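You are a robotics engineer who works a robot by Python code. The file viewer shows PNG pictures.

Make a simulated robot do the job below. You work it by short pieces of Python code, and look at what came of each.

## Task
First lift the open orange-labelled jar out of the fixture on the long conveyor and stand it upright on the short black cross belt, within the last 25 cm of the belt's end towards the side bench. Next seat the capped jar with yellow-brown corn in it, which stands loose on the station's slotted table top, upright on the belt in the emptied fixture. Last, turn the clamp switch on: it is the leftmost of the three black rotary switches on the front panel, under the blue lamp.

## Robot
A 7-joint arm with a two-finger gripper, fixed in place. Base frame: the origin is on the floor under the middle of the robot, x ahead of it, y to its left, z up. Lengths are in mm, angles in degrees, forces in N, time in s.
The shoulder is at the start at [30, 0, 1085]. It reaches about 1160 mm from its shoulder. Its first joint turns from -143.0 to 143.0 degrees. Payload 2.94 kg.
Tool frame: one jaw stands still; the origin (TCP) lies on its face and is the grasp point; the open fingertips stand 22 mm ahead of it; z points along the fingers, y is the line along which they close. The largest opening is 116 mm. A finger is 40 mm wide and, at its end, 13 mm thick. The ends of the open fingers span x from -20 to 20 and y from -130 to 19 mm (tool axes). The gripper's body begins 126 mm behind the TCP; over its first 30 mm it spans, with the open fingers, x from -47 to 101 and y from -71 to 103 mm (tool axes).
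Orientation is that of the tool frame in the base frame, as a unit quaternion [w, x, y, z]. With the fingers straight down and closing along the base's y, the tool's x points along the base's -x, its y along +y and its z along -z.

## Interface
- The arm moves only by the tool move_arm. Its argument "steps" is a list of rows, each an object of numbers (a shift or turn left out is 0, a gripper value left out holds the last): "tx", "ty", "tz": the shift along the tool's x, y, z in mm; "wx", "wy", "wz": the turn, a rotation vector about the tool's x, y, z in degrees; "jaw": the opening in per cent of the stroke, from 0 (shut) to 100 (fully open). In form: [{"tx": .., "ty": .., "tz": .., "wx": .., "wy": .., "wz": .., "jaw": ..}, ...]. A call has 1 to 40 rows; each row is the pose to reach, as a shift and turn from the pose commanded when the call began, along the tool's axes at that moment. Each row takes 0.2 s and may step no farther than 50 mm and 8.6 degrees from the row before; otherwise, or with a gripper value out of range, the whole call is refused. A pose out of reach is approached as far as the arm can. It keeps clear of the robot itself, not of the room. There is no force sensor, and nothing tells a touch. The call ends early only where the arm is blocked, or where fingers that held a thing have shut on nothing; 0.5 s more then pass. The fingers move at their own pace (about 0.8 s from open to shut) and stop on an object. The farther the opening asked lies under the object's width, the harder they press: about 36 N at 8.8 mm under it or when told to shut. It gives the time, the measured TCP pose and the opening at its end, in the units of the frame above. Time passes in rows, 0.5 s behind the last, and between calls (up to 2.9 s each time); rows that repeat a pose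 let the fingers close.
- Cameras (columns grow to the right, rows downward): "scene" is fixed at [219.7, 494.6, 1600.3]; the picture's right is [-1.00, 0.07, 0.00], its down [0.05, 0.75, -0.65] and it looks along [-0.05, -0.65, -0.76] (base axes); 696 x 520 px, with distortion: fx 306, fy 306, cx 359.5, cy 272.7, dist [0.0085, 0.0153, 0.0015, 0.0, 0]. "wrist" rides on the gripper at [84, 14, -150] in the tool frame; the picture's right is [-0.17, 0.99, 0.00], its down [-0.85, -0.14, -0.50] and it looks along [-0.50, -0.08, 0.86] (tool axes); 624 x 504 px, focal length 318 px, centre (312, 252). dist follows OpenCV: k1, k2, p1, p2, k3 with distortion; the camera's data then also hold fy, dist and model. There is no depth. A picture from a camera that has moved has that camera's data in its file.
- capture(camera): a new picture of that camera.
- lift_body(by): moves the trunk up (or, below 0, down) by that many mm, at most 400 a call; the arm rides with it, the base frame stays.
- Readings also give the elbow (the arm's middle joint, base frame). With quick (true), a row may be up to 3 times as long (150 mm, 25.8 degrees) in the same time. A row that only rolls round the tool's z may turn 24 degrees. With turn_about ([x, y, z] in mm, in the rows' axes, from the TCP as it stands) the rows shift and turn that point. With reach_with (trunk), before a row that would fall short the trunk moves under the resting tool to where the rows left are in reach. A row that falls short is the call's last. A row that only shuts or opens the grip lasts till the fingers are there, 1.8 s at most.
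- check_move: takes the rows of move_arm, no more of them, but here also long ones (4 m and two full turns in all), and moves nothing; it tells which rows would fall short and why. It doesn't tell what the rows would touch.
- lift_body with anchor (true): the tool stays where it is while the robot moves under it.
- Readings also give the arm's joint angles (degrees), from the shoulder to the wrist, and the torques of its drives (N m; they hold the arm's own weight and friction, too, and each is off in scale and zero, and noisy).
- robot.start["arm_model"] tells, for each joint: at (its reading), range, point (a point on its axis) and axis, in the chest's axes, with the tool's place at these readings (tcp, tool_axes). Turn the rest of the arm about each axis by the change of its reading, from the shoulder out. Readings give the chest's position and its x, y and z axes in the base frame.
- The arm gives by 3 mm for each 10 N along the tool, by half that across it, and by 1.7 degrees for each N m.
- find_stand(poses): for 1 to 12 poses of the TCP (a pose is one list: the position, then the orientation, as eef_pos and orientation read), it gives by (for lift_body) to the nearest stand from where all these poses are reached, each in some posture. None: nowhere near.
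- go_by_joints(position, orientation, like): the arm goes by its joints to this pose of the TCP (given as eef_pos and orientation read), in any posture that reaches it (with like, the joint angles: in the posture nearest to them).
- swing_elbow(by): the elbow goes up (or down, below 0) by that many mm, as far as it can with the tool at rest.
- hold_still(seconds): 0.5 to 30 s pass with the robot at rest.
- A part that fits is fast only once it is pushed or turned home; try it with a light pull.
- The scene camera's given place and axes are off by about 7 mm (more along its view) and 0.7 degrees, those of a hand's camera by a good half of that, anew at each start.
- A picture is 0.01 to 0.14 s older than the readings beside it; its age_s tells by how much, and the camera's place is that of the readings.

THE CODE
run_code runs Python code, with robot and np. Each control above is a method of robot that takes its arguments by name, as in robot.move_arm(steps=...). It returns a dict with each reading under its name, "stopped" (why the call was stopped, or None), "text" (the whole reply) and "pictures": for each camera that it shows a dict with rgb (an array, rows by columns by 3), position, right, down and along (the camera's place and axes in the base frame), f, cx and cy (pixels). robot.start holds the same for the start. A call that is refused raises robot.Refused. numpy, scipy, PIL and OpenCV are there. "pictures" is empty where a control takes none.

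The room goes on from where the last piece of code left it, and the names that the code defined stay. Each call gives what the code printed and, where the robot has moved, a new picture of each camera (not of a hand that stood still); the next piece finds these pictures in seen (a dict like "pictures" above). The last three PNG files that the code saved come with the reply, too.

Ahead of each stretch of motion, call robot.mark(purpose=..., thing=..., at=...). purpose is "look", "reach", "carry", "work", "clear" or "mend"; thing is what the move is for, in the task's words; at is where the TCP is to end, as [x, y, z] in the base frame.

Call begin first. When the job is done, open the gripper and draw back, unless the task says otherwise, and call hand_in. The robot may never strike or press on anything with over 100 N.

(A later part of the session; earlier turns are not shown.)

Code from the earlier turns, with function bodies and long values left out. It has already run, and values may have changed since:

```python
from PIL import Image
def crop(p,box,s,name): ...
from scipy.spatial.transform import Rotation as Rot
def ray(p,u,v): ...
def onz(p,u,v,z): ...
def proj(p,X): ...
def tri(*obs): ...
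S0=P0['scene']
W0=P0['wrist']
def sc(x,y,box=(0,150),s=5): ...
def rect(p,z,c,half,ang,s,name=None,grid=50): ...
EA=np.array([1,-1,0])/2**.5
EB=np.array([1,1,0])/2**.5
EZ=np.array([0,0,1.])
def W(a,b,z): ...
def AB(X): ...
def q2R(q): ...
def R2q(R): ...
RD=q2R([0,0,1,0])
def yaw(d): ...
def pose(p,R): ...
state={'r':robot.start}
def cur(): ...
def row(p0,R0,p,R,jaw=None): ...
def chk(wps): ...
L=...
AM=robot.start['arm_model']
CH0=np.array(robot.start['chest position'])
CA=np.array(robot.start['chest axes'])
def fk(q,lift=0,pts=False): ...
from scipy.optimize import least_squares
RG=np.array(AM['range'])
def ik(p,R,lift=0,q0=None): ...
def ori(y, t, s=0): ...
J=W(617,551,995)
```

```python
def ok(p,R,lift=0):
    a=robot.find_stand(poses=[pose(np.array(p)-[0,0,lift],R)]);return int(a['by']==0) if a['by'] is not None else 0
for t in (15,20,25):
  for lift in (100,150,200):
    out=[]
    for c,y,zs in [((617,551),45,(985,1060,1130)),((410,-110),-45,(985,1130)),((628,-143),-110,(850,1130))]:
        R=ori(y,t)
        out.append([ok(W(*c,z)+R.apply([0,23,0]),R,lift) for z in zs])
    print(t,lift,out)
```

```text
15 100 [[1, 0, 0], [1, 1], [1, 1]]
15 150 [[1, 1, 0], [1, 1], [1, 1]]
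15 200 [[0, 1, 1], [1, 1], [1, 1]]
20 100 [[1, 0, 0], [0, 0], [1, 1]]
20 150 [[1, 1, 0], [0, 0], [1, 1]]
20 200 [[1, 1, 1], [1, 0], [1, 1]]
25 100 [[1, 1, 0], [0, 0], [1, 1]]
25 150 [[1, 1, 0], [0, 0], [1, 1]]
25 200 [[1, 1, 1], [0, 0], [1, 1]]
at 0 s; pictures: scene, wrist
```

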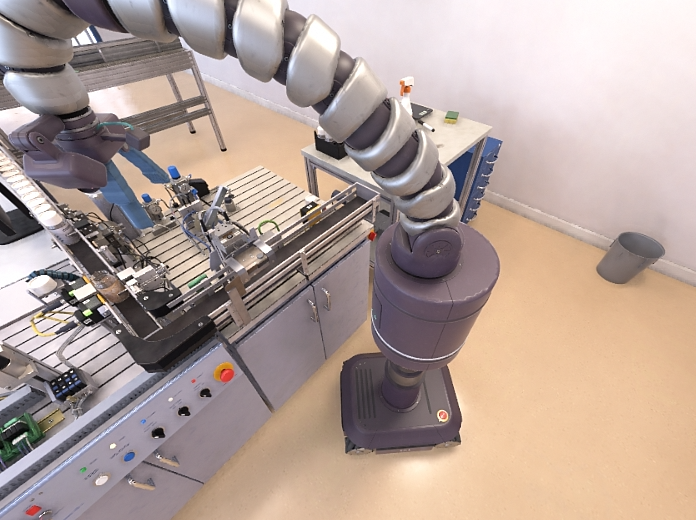

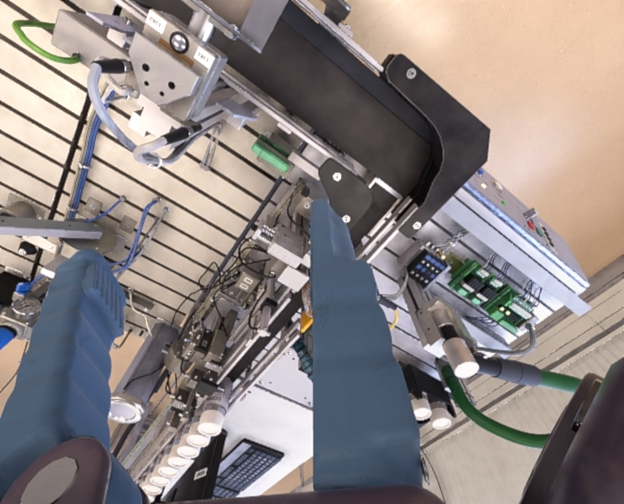

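```python
for t in (25,):
  for lift in (200,):
    for c,y,zs in [((410,-110),45,(985,1130)),((410,-110),0,(985,1130)),((410,-110),-20,(985,1130)),((628,-143),45,(850,1130)),((628,-143),70,(850,1130)),((628,-143),20,(850,1130)),((630,551),45,(975,1110))]:
        R=ori(y,t)
        print(c,y,[ok(W(*c,z)+R.apply([0,23,0]),R,lift) for z in zs])
# switch
SW=np.array([735,252,708.])
for t in (60,70,80,90):
    for roll in (0,90,-90,160):
        R=ori(-45,t)*Rot.from_euler('z',roll,degrees=True)
        print('sw',t,roll,[ok(SW,R,l) for l in (200,100,0,-100,-200)])
```

```text
(410, -110) 45 [1, 1]
(410, -110) 0 [1, 1]
(410, -110) -20 [1, 0]
(628, -143) 45 [1, 1]
(628, -143) 70 [0, 1]
(628, -143) 20 [1, 1]
(630, 551) 45 [1, 1]
sw 60 0 [0, 0, 0, 0, 1]
sw 60 90 [0, 0, 0, 0, 1]
sw 60 -90 [0, 0, 0, 0, 1]
sw 60 160 [0, 0, 0, 0, 1]
sw 70 0 [0, 0, 0, 0, 1]
sw 70 90 [0, 0, 0, 0, 1]
sw 70 -90 [0, 0, 0, 0, 1]
sw 70 160 [0, 0, 0, 0, 1]
sw 80 0 [0, 0, 0, 0, 0]
sw 80 90 [0, 0, 0, 0, 0]
sw 80 -90 [0, 0, 0, 0, 0]
sw 80 160 [0, 0, 0, 0, 1]
sw 90 0 [0, 0, 0, 0, 0]
sw 90 90 [0, 0, 0, 0, 0]
sw 90 -90 [0, 0, 0, 0, 0]
sw 90 160 [0, 0, 0, 0, 0]
at 0 s; pictures: scene, wrist
```

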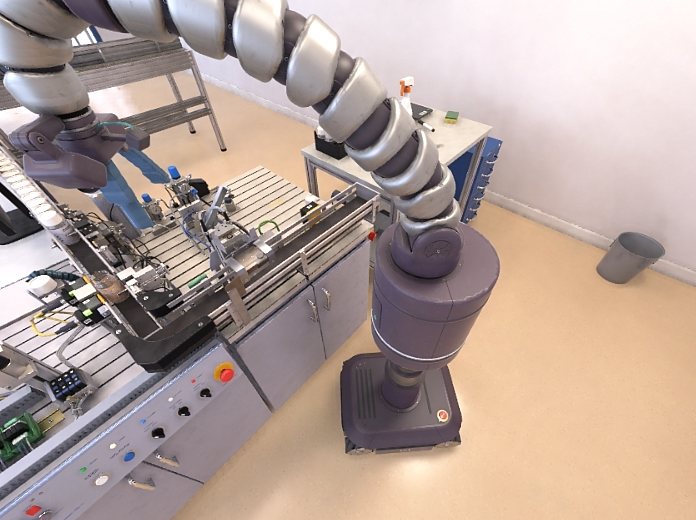

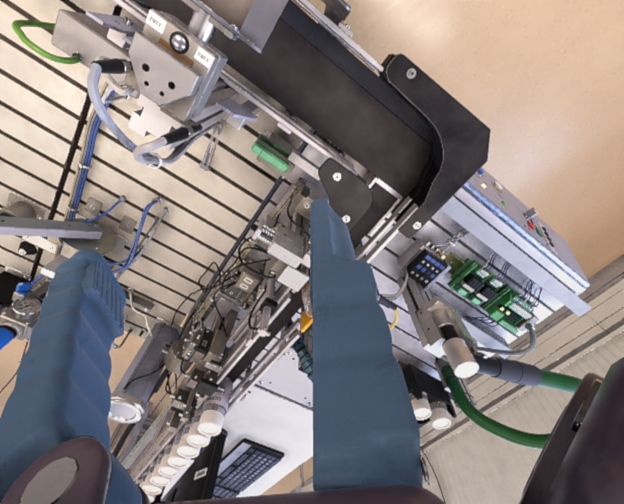

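```python
from scipy.spatial.transform import Slerp
from scipy.ndimage import gaussian_filter1d
state['jaw']=100.;state['cmd']=None
def base():
    return state['cmd'] if state['cmd'] is not None else cur()
def plan(wps,v=38,w=7,blend=15,v0=None,v1=None):
    # wps: (p,R[,jaw]); rounded corners, eased speed
    p0,R0=base();Ps=[p0];Rs=[R0];Js=[state['jaw']]
    for x in wps: Ps.append(np.array(x[0],float));Rs.append(x[1]);Js.append(x[2] if len(x)>2 else Js[-1])
    s=[0]
    for i in range(1,len(Ps)): s.append(s[-1]+max(np.linalg.norm(Ps[i]-Ps[i-1]),np.degrees((Rs[i-1].inv()*Rs[i]).magnitude())*v/w,.01))
    s=np.array(s);n=max(int(s[-1]*2),20);g=np.linspace(0,s[-1],n)
    P=np.stack([np.interp(g,s,np.array(Ps)[:,k]) for k in range(3)],1)
    Q=Slerp(s,Rot.concatenate(Rs))(np.clip(g,0,s[-1])).as_quat()
    for i in range(1,n):
        if Q[i]@Q[i-1]<0:Q[i]*=-1
    D=np.c_[P,Q]
    if blend and len(wps)>1:
        E=np.r_[2*D[0]-D[:0:-1],D,2*D[-1]-D[-2::-1]]
        D=gaussian_filter1d(E,blend/(g[1]-g[0]),axis=0,mode='nearest')[n-1:2*n-1]
    acc=12.;sp=np.minimum(v,np.minimum(np.sqrt(2*(v0 or acc)*g+9),np.sqrt(2*(v1 or acc)*(s[-1]-g)+9)))
    T=np.r_[0,np.cumsum(np.diff(g)/((sp[1:]+sp[:-1])/2))];N=int(np.ceil(T[-1]));gs=np.interp(np.linspace(0,T[-1],N+1)[1:],T,g)
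    out=[]
    for x in gs:
        d=np.array([np.interp(x,g,D[:,k]) for k in range(7)]);out.append((d[:3],Rot.from_quat(d[3:]),float(np.interp(x,s,Js))))
    return out
def report(r):
    state['r']=r;print(r['text']);print('TCP ab',AB(r['eef_pos']),'stopped',r['stopped'])
def run(path,check=True,dry=False,**kw):
    p0,R0=base();rows=[row(p0,R0,*x) for x in path];print(len(rows),'rows')
    if check or dry:
        c=robot.check_move(steps=rows);print('CHECK',c['text'])
        if dry or ('would fall short: row' in c['text']): return None
    r=robot.move_arm(steps=rows,**kw);report(r);state['jaw']=path[-1][2]
    p,R=cur();e=p-path[-1][0];ea=np.degrees((R*path[-1][1].inv()).as_rotvec());print('err',AB(e),ea.round(2))
    state['cmd']=(path[-1][0],path[-1][1]) if r['stopped'] is None else None
    return r
R1=ori(45,25);PRE=W(586,515,1085)
robot.mark(purpose='reach',thing='open orange-labelled jar',at=PRE.tolist())
r=robot.lift_body(by=200,anchor=True);report(r)
run(plan([(PRE,R1,62)]),dry=True)
```

```text
clock: 4.1
eef_pos: [630.7, -33.6, 1200.7]
orientation: [-0.001, 0.0, 1.0, -0.001]
width: 116.1
joint angles: [23.3, 17.1, -16.6, 15.3, 22.1, 21.5, -6.2]
joint torques: [0.02, -20.52, 3.83, -4.31, 0.01, 0.22, -0.18]
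elbow: [439.3, -11.7, 1638.3]
trunk travel left (down, up): [-477.0, 13.0]
chest position: [2.8, 0.3, 1382.9]
chest axes: [[1.0, 0.0003, -0.0022], [-0.0003, 1.0, 0.0001], [0.0022, -0.0001, 1.0]]
TCP ab [ 469.7  422.2 1200.7] stopped None
11 rows
CHECK every row is in reach
at 4 s; pictures: scene, wrist
```

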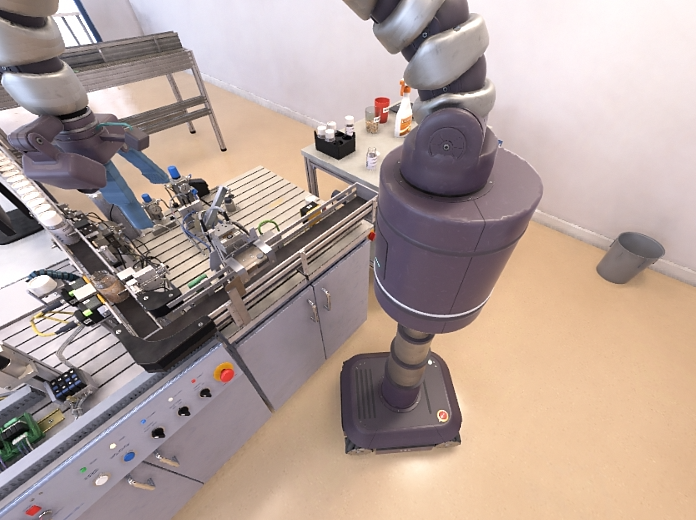

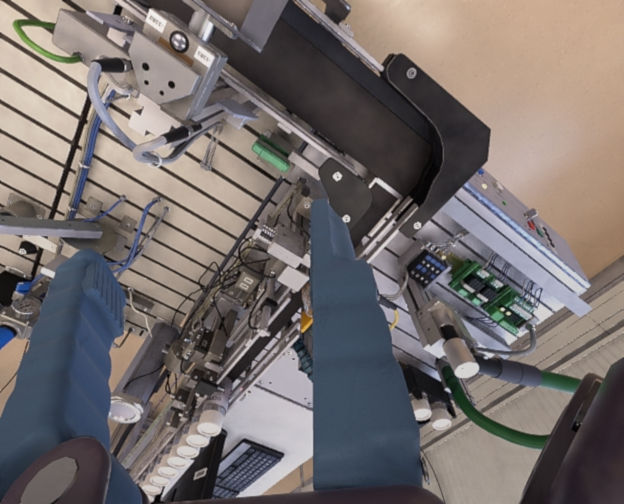

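```python
S1=seen['scene']
chk([(PRE,R1),(W(592,549,985),R1),(W(592,549,1085),R1)])
r=run(plan([(PRE,R1,62)]))
```

```text
every row is in reach
11 rows
CHECK every row is in reach
clock: 6.7
eef_pos: [779.8, -51.6, 1084.9]
orientation: [0.201, -0.372, 0.902, 0.085]
width: 71.5
joint angles: [31.6, 27.3, -13.1, 8.0, 29.2, 17.4, -65.6]
joint torques: [0.81, -22.95, 1.78, -7.28, 0.81, 0.65, -0.03]
elbow: [491.3, -131.0, 1479.1]
joints allow a turn about the tool's z of: [250.0, -120.0]
trunk travel left (down, up): [-477.0, 13.0]
chest position: [3.2, -1.6, 1382.4]
chest axes: [[1.0, 0.0, -0.0025], [0.0, 1.0, 0.0008], [0.0025, -0.0008, 1.0]]
TCP ab [ 587.9  514.9 1084.9] stopped None
err [ 1.9 -0.1 -0.1] [ 0.31  0.   -0.13]
at 7 s; pictures: scene, wrist
```

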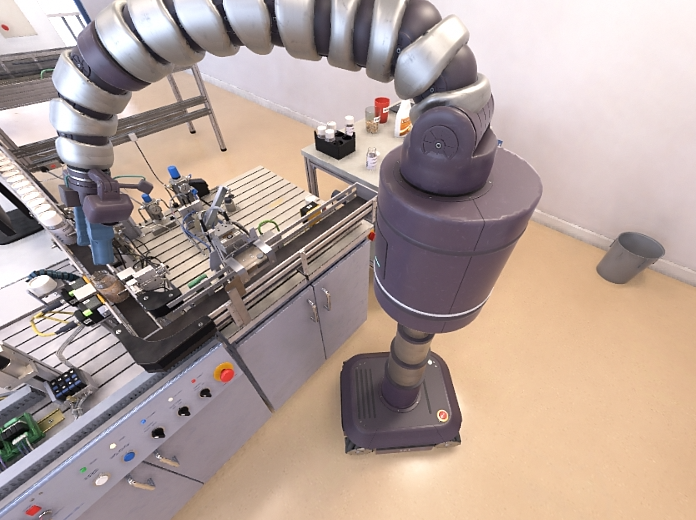

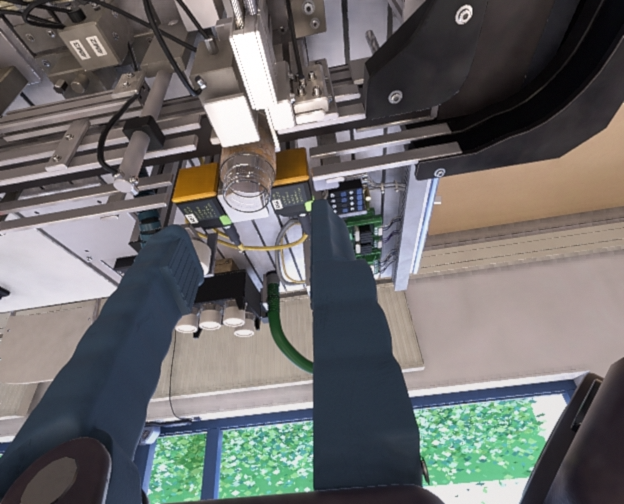

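```python
W1=seen['wrist'];S2=seen['scene']
from PIL import ImageDraw
def gcrop(p,box,s,name,over=None,step=10,gain=1):
    im=Image.fromarray(np.clip(255*(p['rgb']/255.)**(1/gain),0,255).astype(np.uint8)).crop(box);im=im.resize((im.width*s,im.height*s),Image.BICUBIC);d=ImageDraw.Draw(im)
    for x in range(-(-box[0]//step)*step,box[2],step):
        X=(x-box[0]+.5)*s;d.line([X,0,X,8],fill='yellow');d.text((X+2,8),str(x),fill='yellow')
    for y in range(-(-box[1]//step)*step,box[3],step):
        Y=(y-box[1]+.5)*s;d.line([0,Y,8,Y],fill='yellow');d.text((10,Y-5),str(y),fill='yellow')
    for X,c in (over or []):
        uv=(np.atleast_2d(proj(p,X))-box[:2]+.5)*s
        for u,v in uv:d.ellipse([u-1.3,v-1.3,u+1.3,v+1.3],fill=c)
    im.save(name)
gcrop(W1,(170,80,340,240),7,'a.png',gain=1.3)
gcrop(S2,(65,250,155,325),13,'b.png',gain=1.2)
gcrop(W1,(340,0,500,200),6,'c.png',gain=1.3)
print({k:v for k,v in W1.items() if k!='rgb'})
```

```text
{'position': array([ 672.9, -139.8, 1186.2]), 'right': array([-0.5904,  0.8035,  0.076 ]), 'down': array([0.4995, 0.2899, 0.8164]), 'along': array([ 0.634 ,  0.5199, -0.5725]), 'f': 318.4, 'cx': 312.0, 'cy': 252.0, 'age_s': 0.043}
at 7 s; pictures: a.png, b.png, c.png
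```

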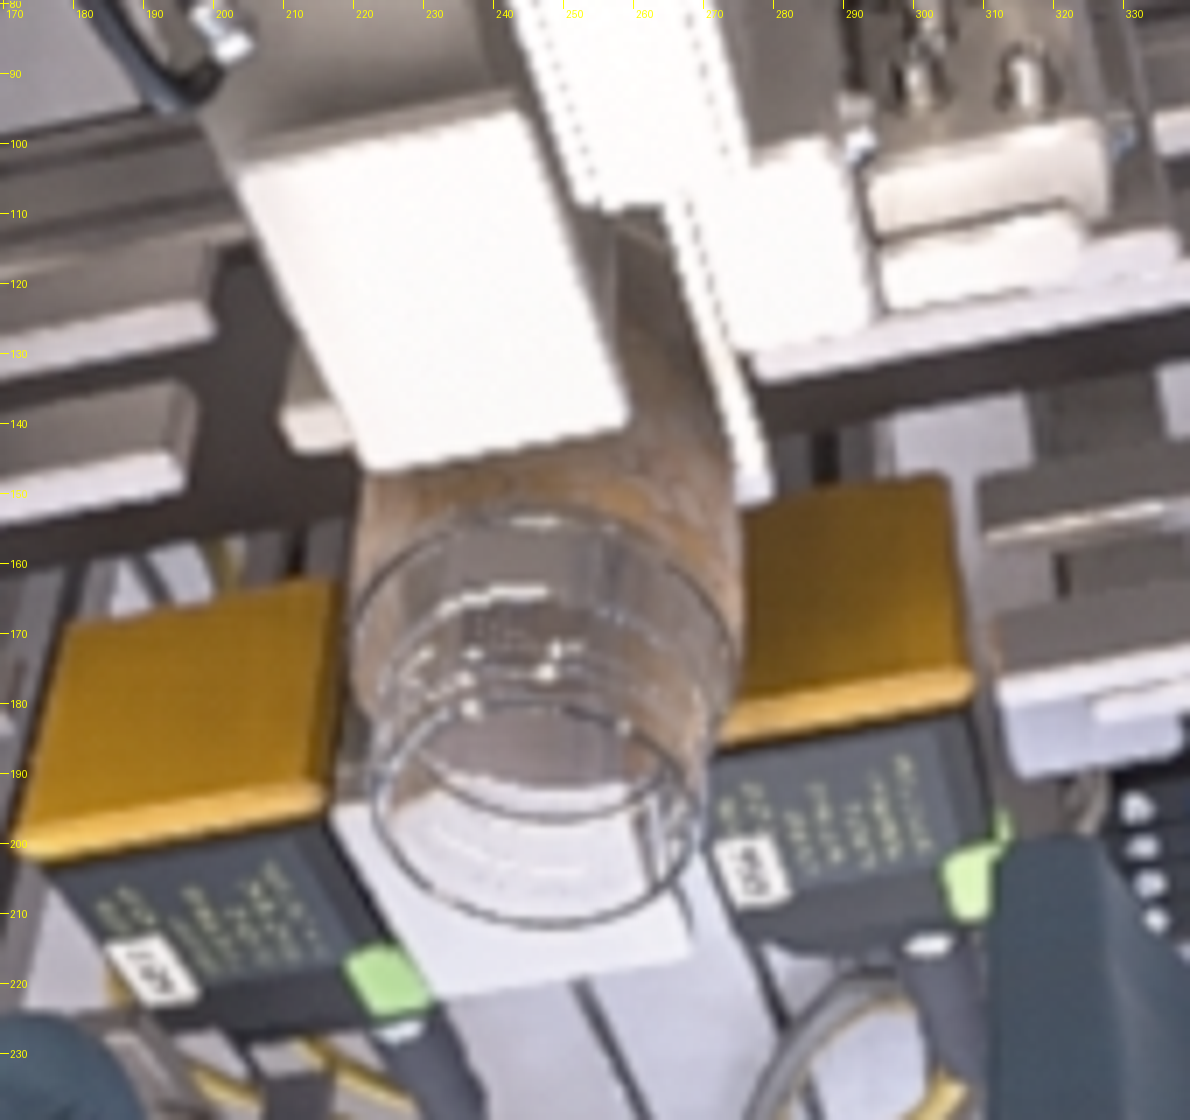

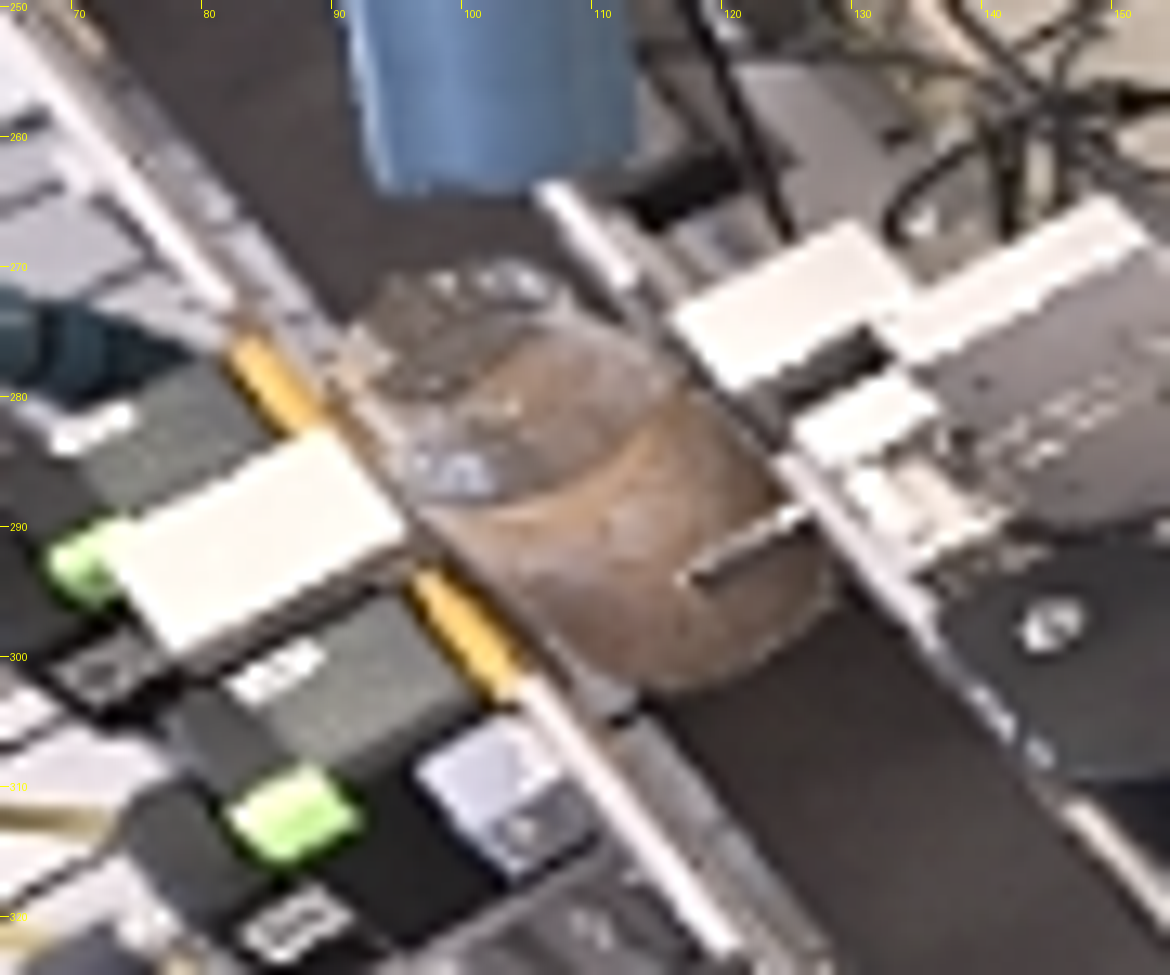

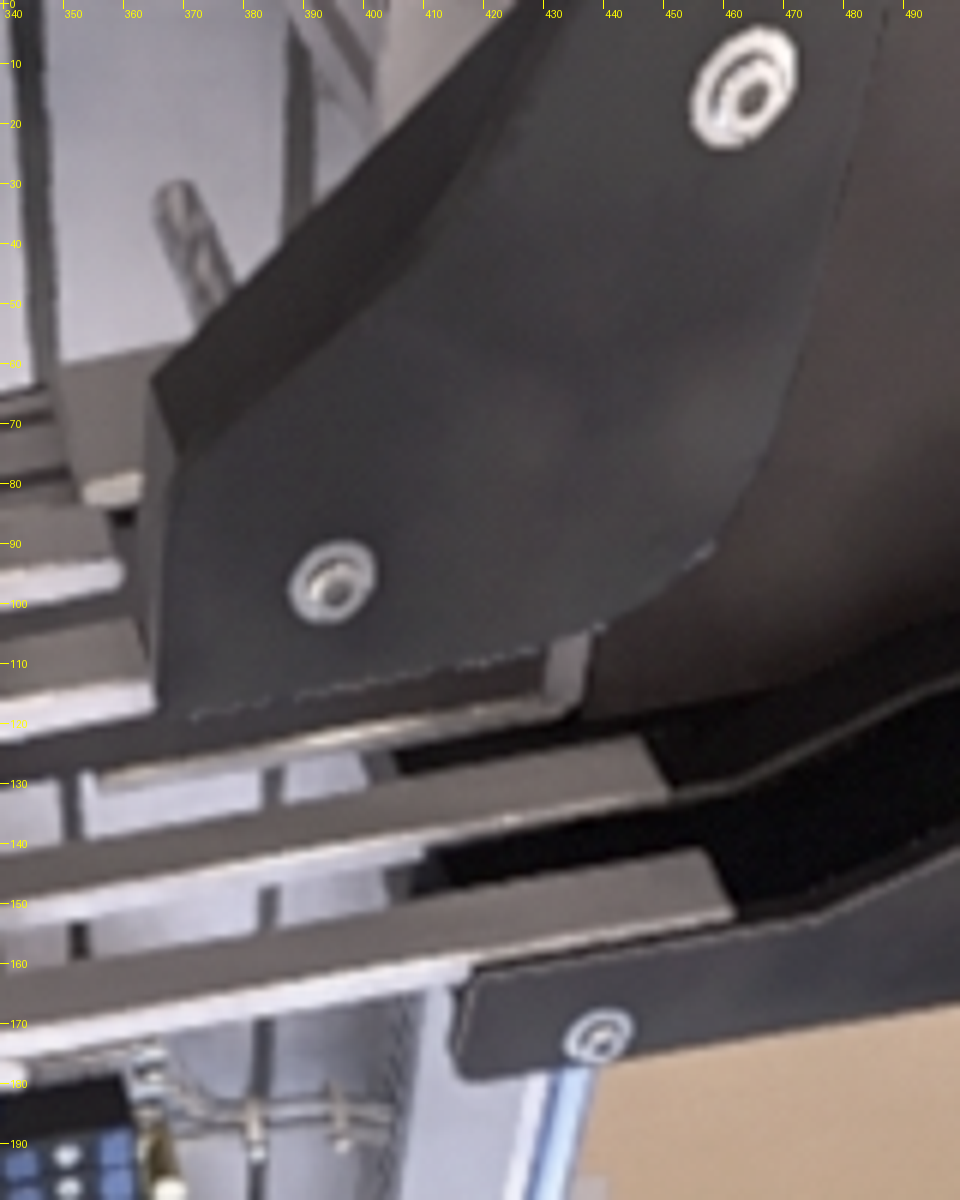

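```python
def px(x,y,b,s): return (b[0]+(x+.5)/s-.5,b[1]+(y+.5)/s-.5)
a1=lambda x,y:px(x,y,(170,80),7);b1=lambda x,y:px(x,y,(65,250),13);c1=lambda x,y:px(x,y,(340,0),6);w0=lambda x,y:px(x,y,(0,0),2)
pics={'S':S0,'W0':W0,'W1':W1}
OBS={
's1':{'S':sc(1002,871),'W0':w0(822,147)},
's2':{'S':sc(592,909),'W0':w0(834,452),'W1':c1(600,1036)},
's3':{'S':sc(853,725),'W0':w0(674,353),'W1':c1(744,87)},
's4':{'S':b1(1052,623),'W0':w0(692,438),'W1':c1(332,582)},
'cap1':{'S':sc(250,338),'W0':w0(417,858)},
'blkA':{'S':b1(668,316),'W1':a1(368,474),'W0':w0(594,585)},
'blkB':{'S':b1(730,394),'W1':a1(632,424)},
'blkC':{'S':b1(850,218),'W1':a1(238,176),'W0':w0(555,560)},
'led1':{'S':b1(293,812),'W1':a1(975,882)},
'led2':{'S':b1(100,558),'W1':a1(388,980)},
'lab1':{'S':b1(275,672),'W1':a1(750,873)},
'lab2':{'S':b1(92,428),'W1':a1(152,970)},
'plA':{'S':b1(176,655),'W1':a1(692,955)},
'plB':{'S':b1(100,560),'W1':a1(435,1000)},
'lamp':{'S':sc(563,530,(0,340)),'W0':w0(968,372)},
'green':{'S':sc(415,650,(0,340)),'W0':w0(1007,405)},
'red':{'S':sc(167,852,(0,340)),'W0':w0(1061,450)},
}
for k,o in OBS.items():
    X,e=tri(*[(pics[c],*uv) for c,uv in o.items()]);print(k,AB(X),e)
CAL=np.zeros(12)
def fix(p,cal=None):
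    cal=CAL if cal is None else cal
    c=cal[:6] if 'dist' in p else cal[6:]
    M=np.stack([p['right'],p['down'],p['along']],1);q=dict(p)
    q['position']=p['position']+M@c[:3];M=M@Rot.from_rotvec(np.radians(c[3:])).as_matrix()
    q['right'],q['down'],q['along']=M.T;return q
KNOWN=[]
def ba():
    global CAL,PT
    ks=list(OBS);X0=np.array([tri(*[(pics[c],*uv) for c,uv in OBS[k].items()])[0] for k in ks])
    sig=np.array([4,4,7,.45,.45,.45,2.3,2.3,4,.25,.25,.25])
    def f(x):
        C={c:fix(p,x[:12]) for c,p in pics.items()};X=x[12:].reshape(-1,3);r=[x[:12]/sig]
        for k,P in zip(ks,X):
            for c,uv in OBS[k].items(): r.append((proj(C[c],P)-uv)/(.5 if c[0]=='S' else .8))
        for c,P,uv,sg in KNOWN: r.append((proj(C[c],P)-uv)/sg)
        return np.concatenate(r)
    s=least_squares(f,np.r_[CAL,X0.ravel()],loss='soft_l1',f_scale=2);CAL=s.x[:12];PT=dict(zip(ks,s.x[12:].reshape(-1,3)))
    print('cal',CAL.round(2),'rms',np.sqrt(np.mean(s.fun[12:]**2)))
ba()
for k in PT:print(k,AB(PT[k]))
p,R=cur();print('tip proj',proj(fix(S2),p+R.apply([[0,0,22],[0,13,22],[20,6,22],[-20,6,22]])),proj(S2,p+R.apply([0,13,22])))
print('tip w',proj(fix(W1),p+R.apply([[20,0,22],[20,13,22],[15,0,22]])))
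X,e=tri((fix(S2),*b1(462,335)),(fix(W1),*a1(540,811)));print('rim',AB(X),e)
```

```text
s1 [344.4 461.4 969.1] [0.3, 0.3]
s2 [469.9 594.2 966.2] [1.3, 2.1, 1.2]
s3 [478.4 465.4 969.3] [1.4, 2.6, 1.8]
s4 [516.4 509.6 969.3] [1.4, 2.7, 1.6]
cap1 [ 985.1  553.3 1003.5] [0.3, 0.3]
blkA [650.8 523.6 971.7] [1.3, 1.0, 2.1]
blkB [621.9 524.5 971. ] [0.6, 0.6]
blkC [649.2 487.8 972.5] [1.9, 1.6, 3.1]
led1 [597.5 621.5 954.9] [0.2, 0.2]
led2 [689.1 622.  956. ] [0.6, 0.6]
lab1 [629.6 610.1 958.4] [1.0, 1.0]
lab2 [721.  609.9 959.2] [1.8, 1.8]
plA [640.9 619.5 963.8] [1.1, 1.1]
plB [680.9 621.3 961.9] [0.3, 0.3]
lamp [369.8 757.5 760.5] [2.2, 2.2]
green [369.7 817.3 758.9] [2.8, 2.8]
red [369.  903.7 757.9] [2.7, 2.7]
cal [ 0.6   3.21 -1.7   0.01 -0.08 -0.11  1.15  2.12 -0.28 -0.11  0.18  0.13] rms 0.39865932501313944
s1 [344.  465.4 966.1]
s2 [468.1 598.1 966.4]
s3 [477.1 468.9 968.7]
s4 [515.3 513.4 968.5]
cap1 [994.1 558.5 998.1]
blkA [651.4 528.1 969.7]
blkB [620.8 528.7 968.9]
blkC [650.8 492.3 969.4]
led1 [595.6 625.8 954.3]
led2 [688.3 626.7 954.6]
lab1 [628.1 614.7 957. ]
lab2 [721.  615.  956.8]
plA [639.5 624.2 962.5]
plB [679.9 625.8 960.7]
lamp [369.2 763.3 757.8]
green [369.2 823.8 756.4]
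red [368.2 910.2 755.7]
tip proj [[104.54993358 260.05437727]
 [106.82442301 262.6962602 ]
 [116.13839227 259.55153879]
 [ 94.52659047 263.06475113]] [105.73833927 264.42712695]
tip w [[303.02886262 191.70409769]
 [325.66102369 188.00726284]
 [304.58594167 199.91408945]]
rim [638.9 555.4 998.2] [0.9, 0.9]
at 7 s; pictures: none, as the robot has not moved
```

```python
def circ(c,r,n=48): t=np.linspace(0,2*np.pi,n,endpoint=False);return np.array(c)+r*np.c_[np.cos(t),np.sin(t),0*t]
def fitc(P):
    P=np.array(P);A=np.c_[2*P[:,:2],np.ones(len(P))];s=np.linalg.lstsq(A,(P[:,:2]**2).sum(1),rcond=None)[0];r=np.sqrt(s[2]+s[0]**2+s[1]**2)
    return AB([s[0],s[1],P[0,2]]),round(2*r,1),(np.linalg.norm(P[:,:2]-s[:2],axis=1)-r).std().round(2)
rim=[a1(*x) for x in [(374,810),(400,750),(460,712),(535,700),(620,722),(690,770),(703,820),(665,885),(610,915),(545,925),(470,908),(405,865)]]
for cal in (CAL,CAL*0):
    print(fitc([onz(fix(W1,cal),*u,998) for u in rim]),AB(tri((fix(S2,cal),*b1(462,335)),(fix(W1,cal),*a1(540,811)))[0]))
def seg(a,b,n=15): return np.linspace(a,b,n)
fing=np.r_[seg([20,0,22],[20,0,-60]),seg([-20,0,22],[-20,0,-60]),seg([-20,0,22],[20,0,22])]
ov=[(circ(W(639,555,998),19),'red'),(circ(W(639,555,970),24),'cyan'),(circ(W(639,555,912),24),'lime'),(p+R.apply(fing),'red'),(p+R.apply(fing+[0,13,0]),'yellow')]
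gcrop(fix(S2),(60,205,150,315),10,'a.png',ov,gain=1.3);gcrop(fix(W1),(130,80,390,330),4,'b.png',ov,gain=1.6);gcrop(S2,(50,160,160,280),10,'c.png',gain=1.3)
```

```text
(array([639.7, 557.9, 998. ]), np.float64(36.7), np.float64(0.38)) [638.9 555.4 998.2]
(array([640.7, 554.1, 998. ]), np.float64(36.2), np.float64(0.4)) [639.6 551.  999.8]
at 7 s; pictures: a.png, b.png, c.png
```

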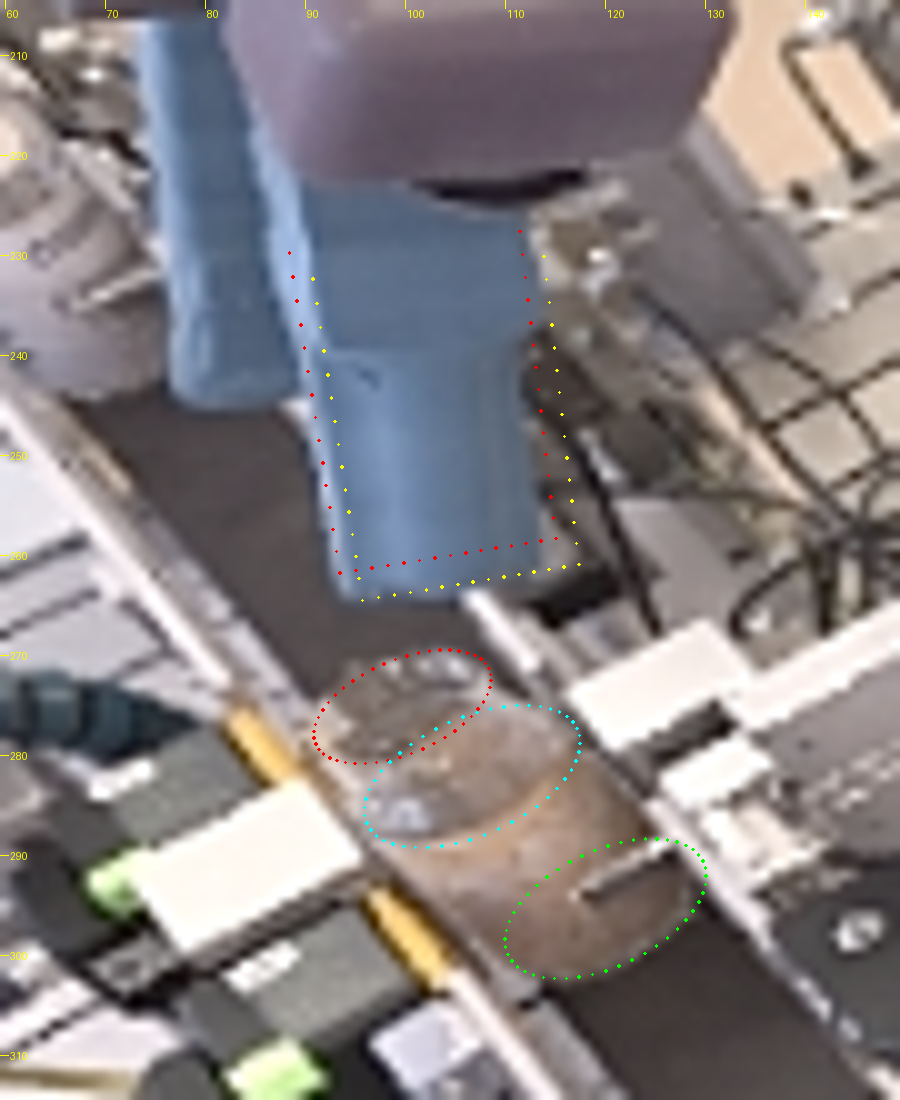

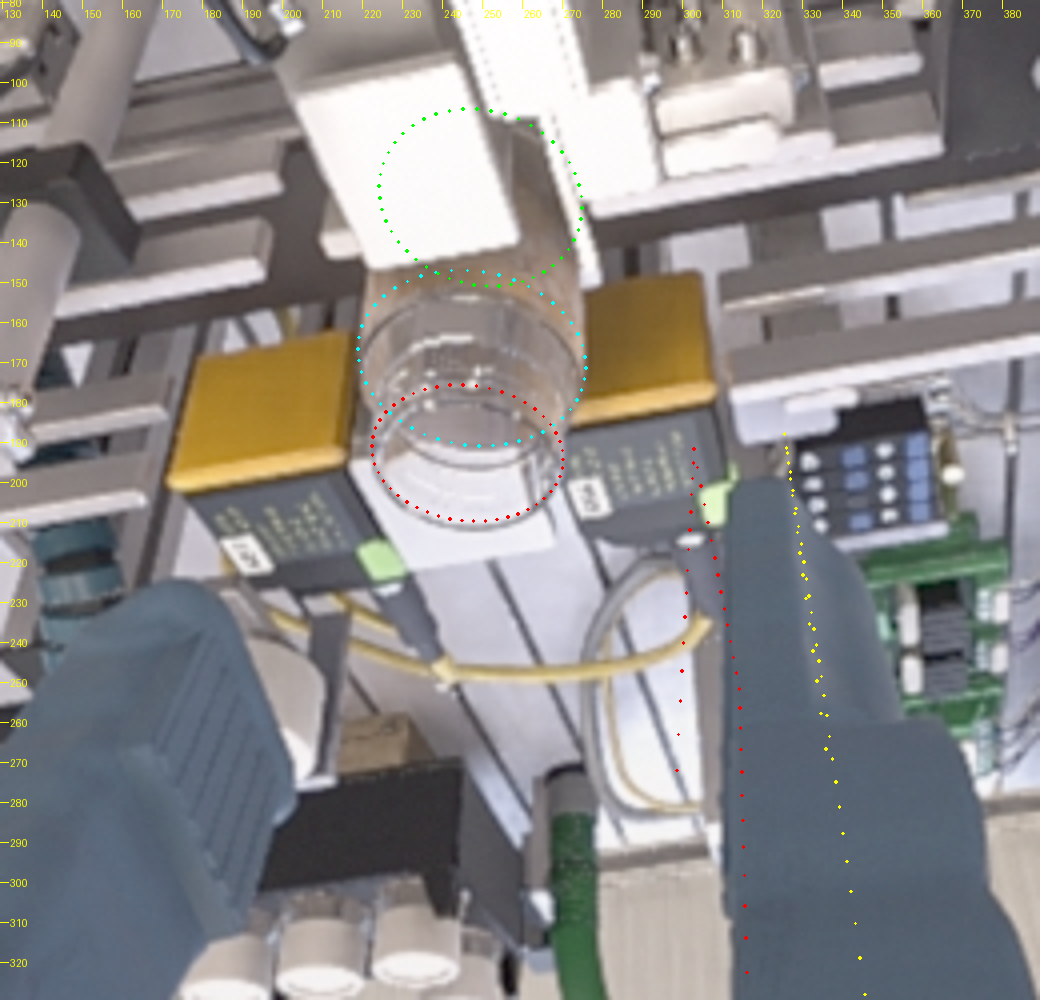

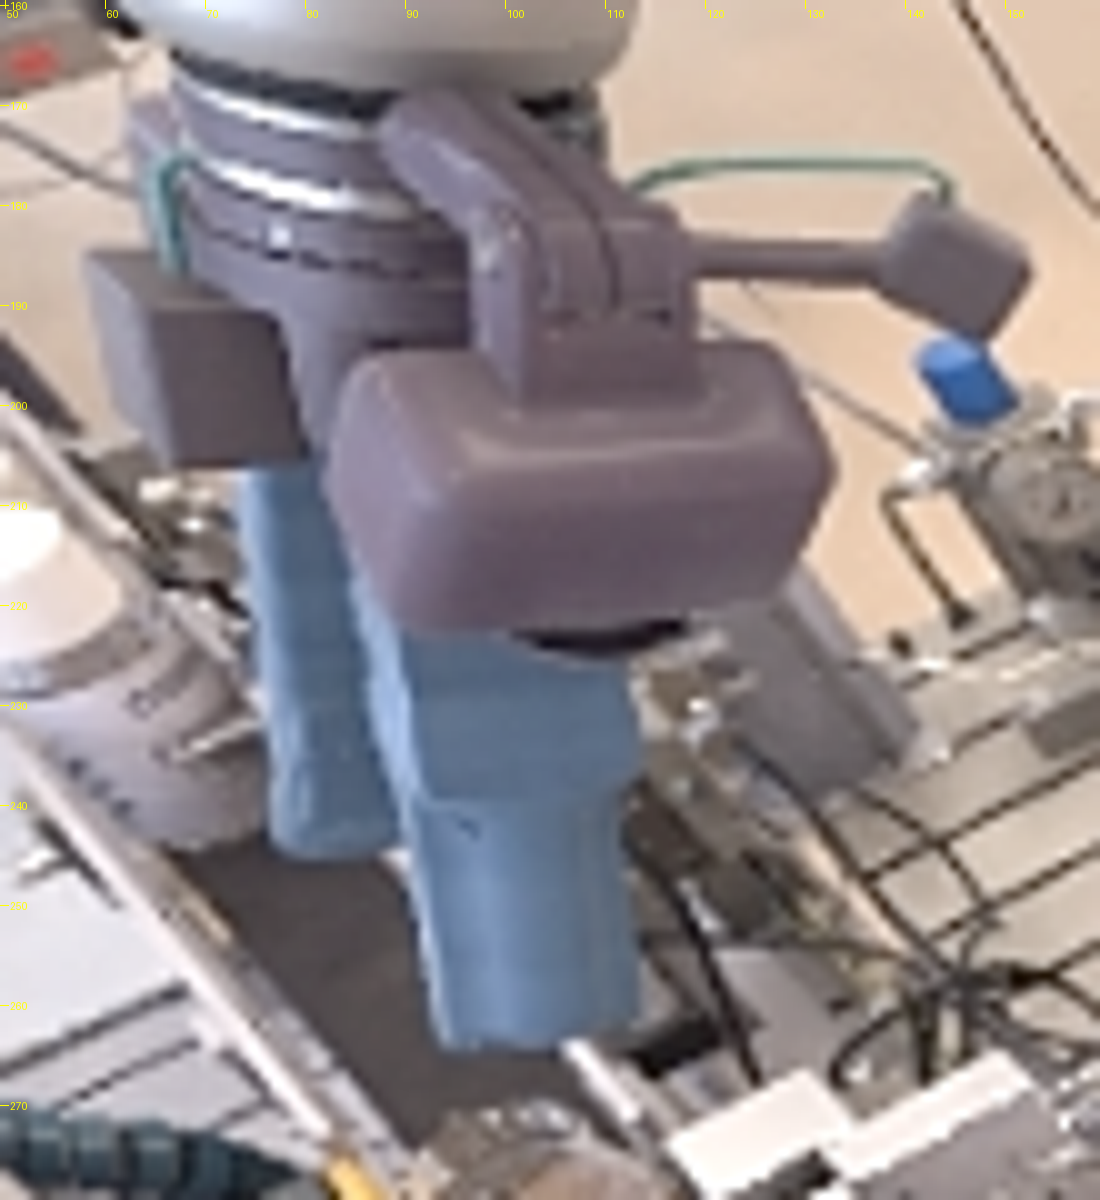

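```python
def toolcam(Wp,p,R):
    q=dict(Wp);q['position']=R.inv().apply(Wp['position']-p)
    for k in('right','down','along'):q[k]=R.inv().apply(Wp[k])
    return q
TC=toolcam(W1,p,R);print(TC['position'])
def onx(c,u,v,x): o,d=ray(c,u,v);return (o+d*(x-o[0])/d[0]).round(1)
e=lambda x,y:px(x,y,(130,80),4)
for hw in (14,17,20):
    print(hw,onx(TC,*e(228,635),hw),onx(TC,*e(295,795),-hw),onx(TC,*e(135,690),hw),onx(TC,*e(235,915),-hw), onx(TC,311,199,hw),onx(TC,327,199,hw))
gcrop(W0,(0,230,170,504),4,'a.png',gain=1.8);gcrop(W1,(0,210,230,504),4,'b.png',gain=2.2)
```

```text
[  81.70421183   13.30122207 -150.38630011]
14 [ 14.  -66.5   2.5] [-14.  -67.5   4.7] [ 14.  -74.4 -10. ] [-14.  -67.2 -22.4] [14.   1.7 32.1] [14.  11.3 27.9]
17 [ 17.  -63.   -4.3] [-17.  -70.    9.5] [ 17.  -70.5 -16.3] [-17.  -69.8 -18.4] [17.   2.2 24. ] [17.  11.4 20. ]
20 [ 20.  -59.4 -11. ] [-20.  -72.5  14.4] [ 20.  -66.7 -22.5] [-20.  -72.3 -14.4] [20.   2.8 15.9] [20.  11.5 12.1]
at 7 s; pictures: a.png, b.png
```

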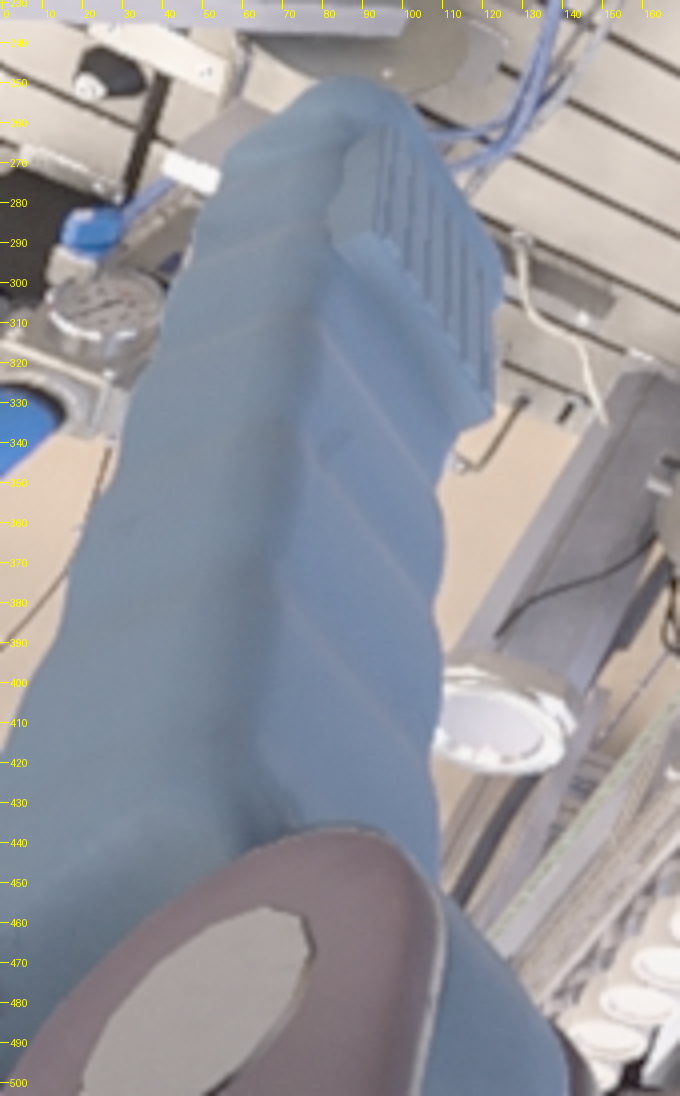

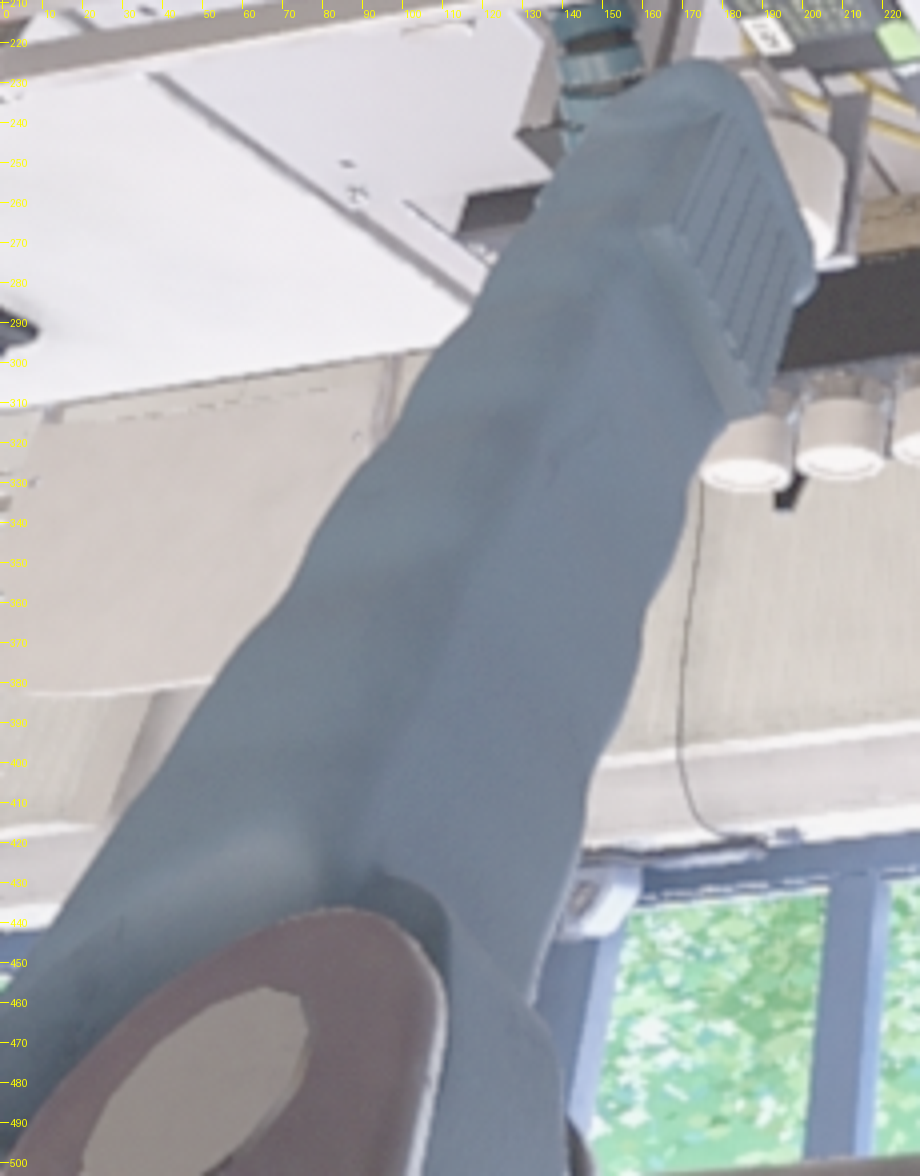

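```python
e=lambda x,y:px(x,y,(0,210),4);e0=lambda x,y:px(x,y,(0,230),4)
for hw in (13,15,17):
    print(hw,onx(TC,*e(722,112),hw),onx(TC,*e(800,270),-hw),onx(TC,*e(668,225),hw),onx(TC,*e(752,392),-hw))
    print('  open',onx(TC,*e0(378,125),hw),onx(TC,*e0(492,290),-hw),onx(TC,*e0(372,232),hw),onx(TC,*e0(492,410),-hw))
F=fix
print('pin tip',AB(tri((F(S2),*b1(682,577)),(F(W1),*a1(755,500)))[0]),tri((F(S2),*b1(682,577)),(F(W1),*a1(755,500)))[1])
for n,s_,w_ in [('smallblk',(825,467),(872,322)),('smallblk2',(940,405),(828,140)),('rail end',(782,458),(755,368)),('rail L end',(520,682),(997,690)),('rail far R',(630,285),(185,472))]:
    X,er=tri((F(S2),*b1(*s_)),(F(W1),*a1(*w_)));print(n,AB(X),er)
ov=[(circ(W(639.5,556.5,999),18.3),'red'),(circ(W(639.5,556.5,975),23.3),'cyan'),(circ(W(639.5,556.5,984),18.3),'yellow'),(circ(W(639.5,556.5,910),23.3),'lime')]
gcrop(F(W1),(195,100,300,225),9,'b.png',ov,gain=1.3);gcrop(F(S2),(80,260,140,310),18,'a.png',ov,gain=1.3)
```

```text
13 [ 13.  -72.3   7.1] [-13.  -69.5   5. ] [ 13.  -67.6 -23.3] [-13.  -67.1 -23.1]
  open [  13.  -115.5   -5.8] [ -13.  -109.9   -9.8] [ 13.  -98.7 -33.4] [-13.  -95.8 -35.6]
15 [ 15.  -69.8   2.6] [-15.  -71.3   8.3] [ 15.  -65.3 -27. ] [-15.  -68.8 -20.4]
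  open [  15.  -111.7  -10.1] [ -15.  -112.5   -6.9] [ 15.  -95.5 -36.8] [-15.  -98.1 -33.2]
17 [ 17.  -67.3  -2. ] [-17.  -73.   11.6] [ 17.  -62.9 -30.7] [-17.  -70.5 -17.7]
  open [  17.  -108.   -14.3] [ -17.  -115.1   -3.9] [ 17.  -92.2 -40.2] [ -17.  -100.4  -30.8]
pin tip [612.7 557.7 944.2] [1.9, 1.9]
smallblk [592.3 524.5 964.9] [0.5, 0.5]
smallblk2 [592.4 502.9 964.5] [0.1, 0.1]
rail end [606.7 529.6 960.9] [0.1, 0.1]
rail L end [586.9 585.2 960.1] [0.4, 0.4]
rail far R [674.9 529.4 962.6] [0.9, 0.9]
at 7 s; pictures: b.png, a.png
```

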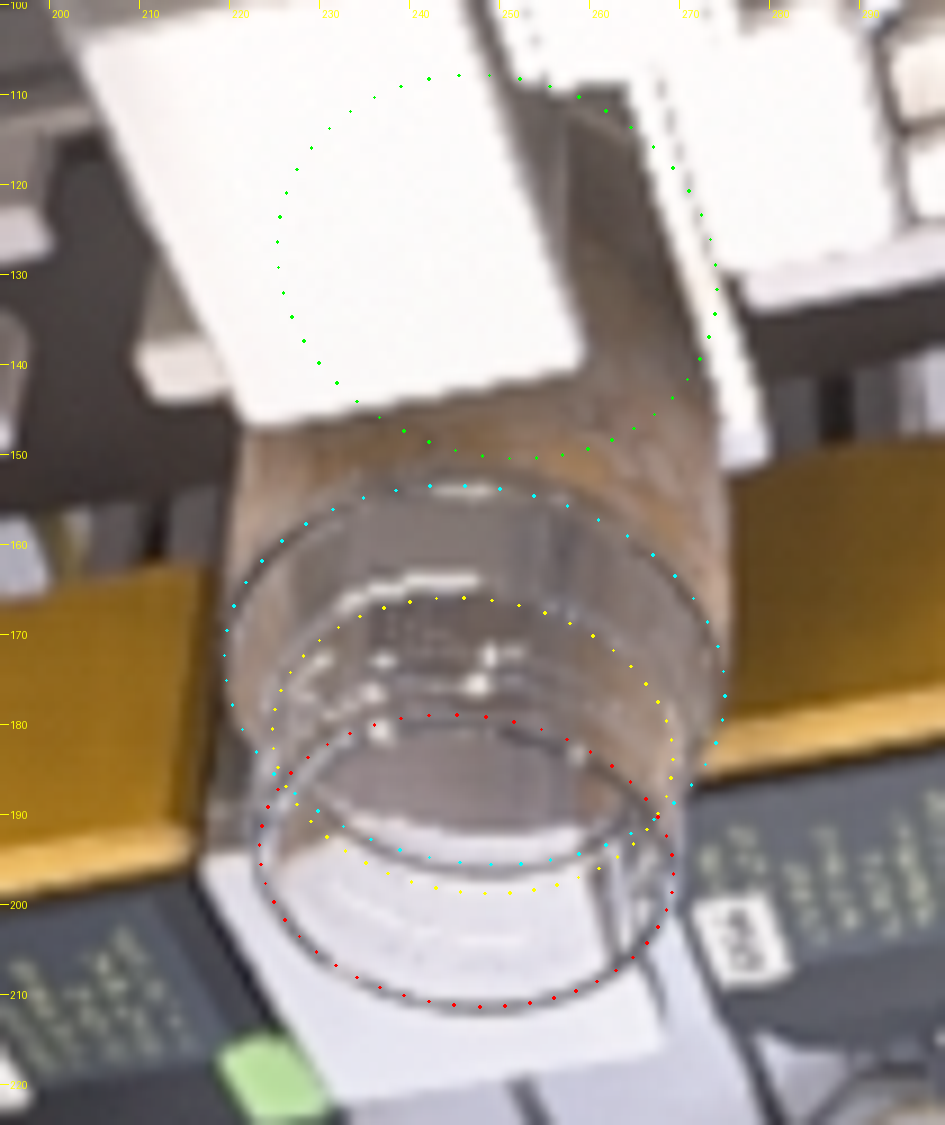

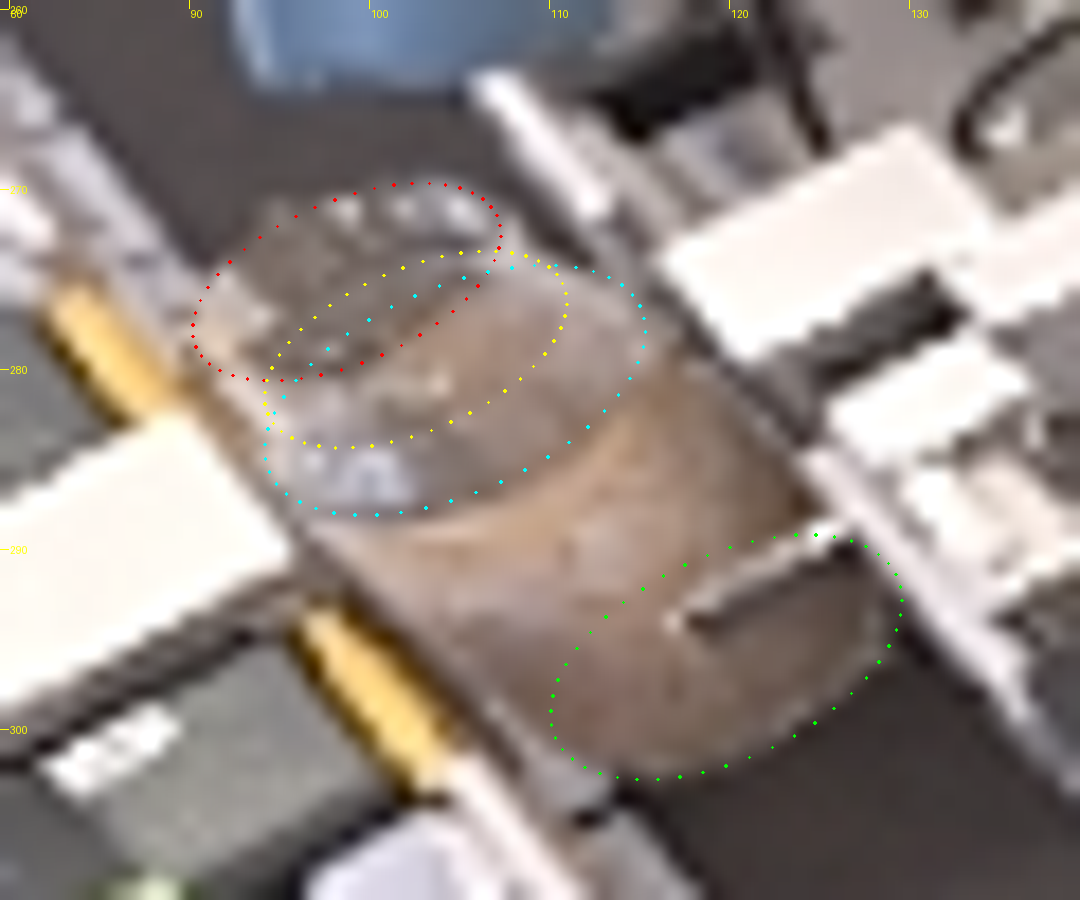

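```python
robot.mark(purpose='reach',thing='open orange-labelled jar',at=W(616,554,976).tolist())
r=run(plan([(W(609,549,1035),R1,56),(W(609,554,994),R1,56)]))
```

```text
6 rows
CHECK every row is in reach
clock: 9.1
eef_pos: [821.4, -39.4, 996.0]
orientation: [0.2, -0.374, 0.902, 0.085]
width: 66.4
joint angles: [14.9, 35.1, -2.2, -0.5, 21.8, 21.3, -63.4]
joint torques: [0.15, -27.25, -0.73, -3.02, 0.95, -0.8, -0.02]
elbow: [516.9, -103.9, 1357.1]
joints allow a turn about the tool's z of: [240.0, -110.0]
trunk travel left (down, up): [-477.0, 13.0]
chest position: [4.2, -1.5, 1381.4]
chest axes: [[1.0, 0.0001, -0.0026], [-0.0001, 1.0, 0.0006], [0.0026, -0.0006, 1.0]]
TCP ab [608.7 553.  996. ] stopped None
err [-0.3 -1.   2. ] [0.22 0.09 0.09]
at 9 s; pictures: scene, wrist
```

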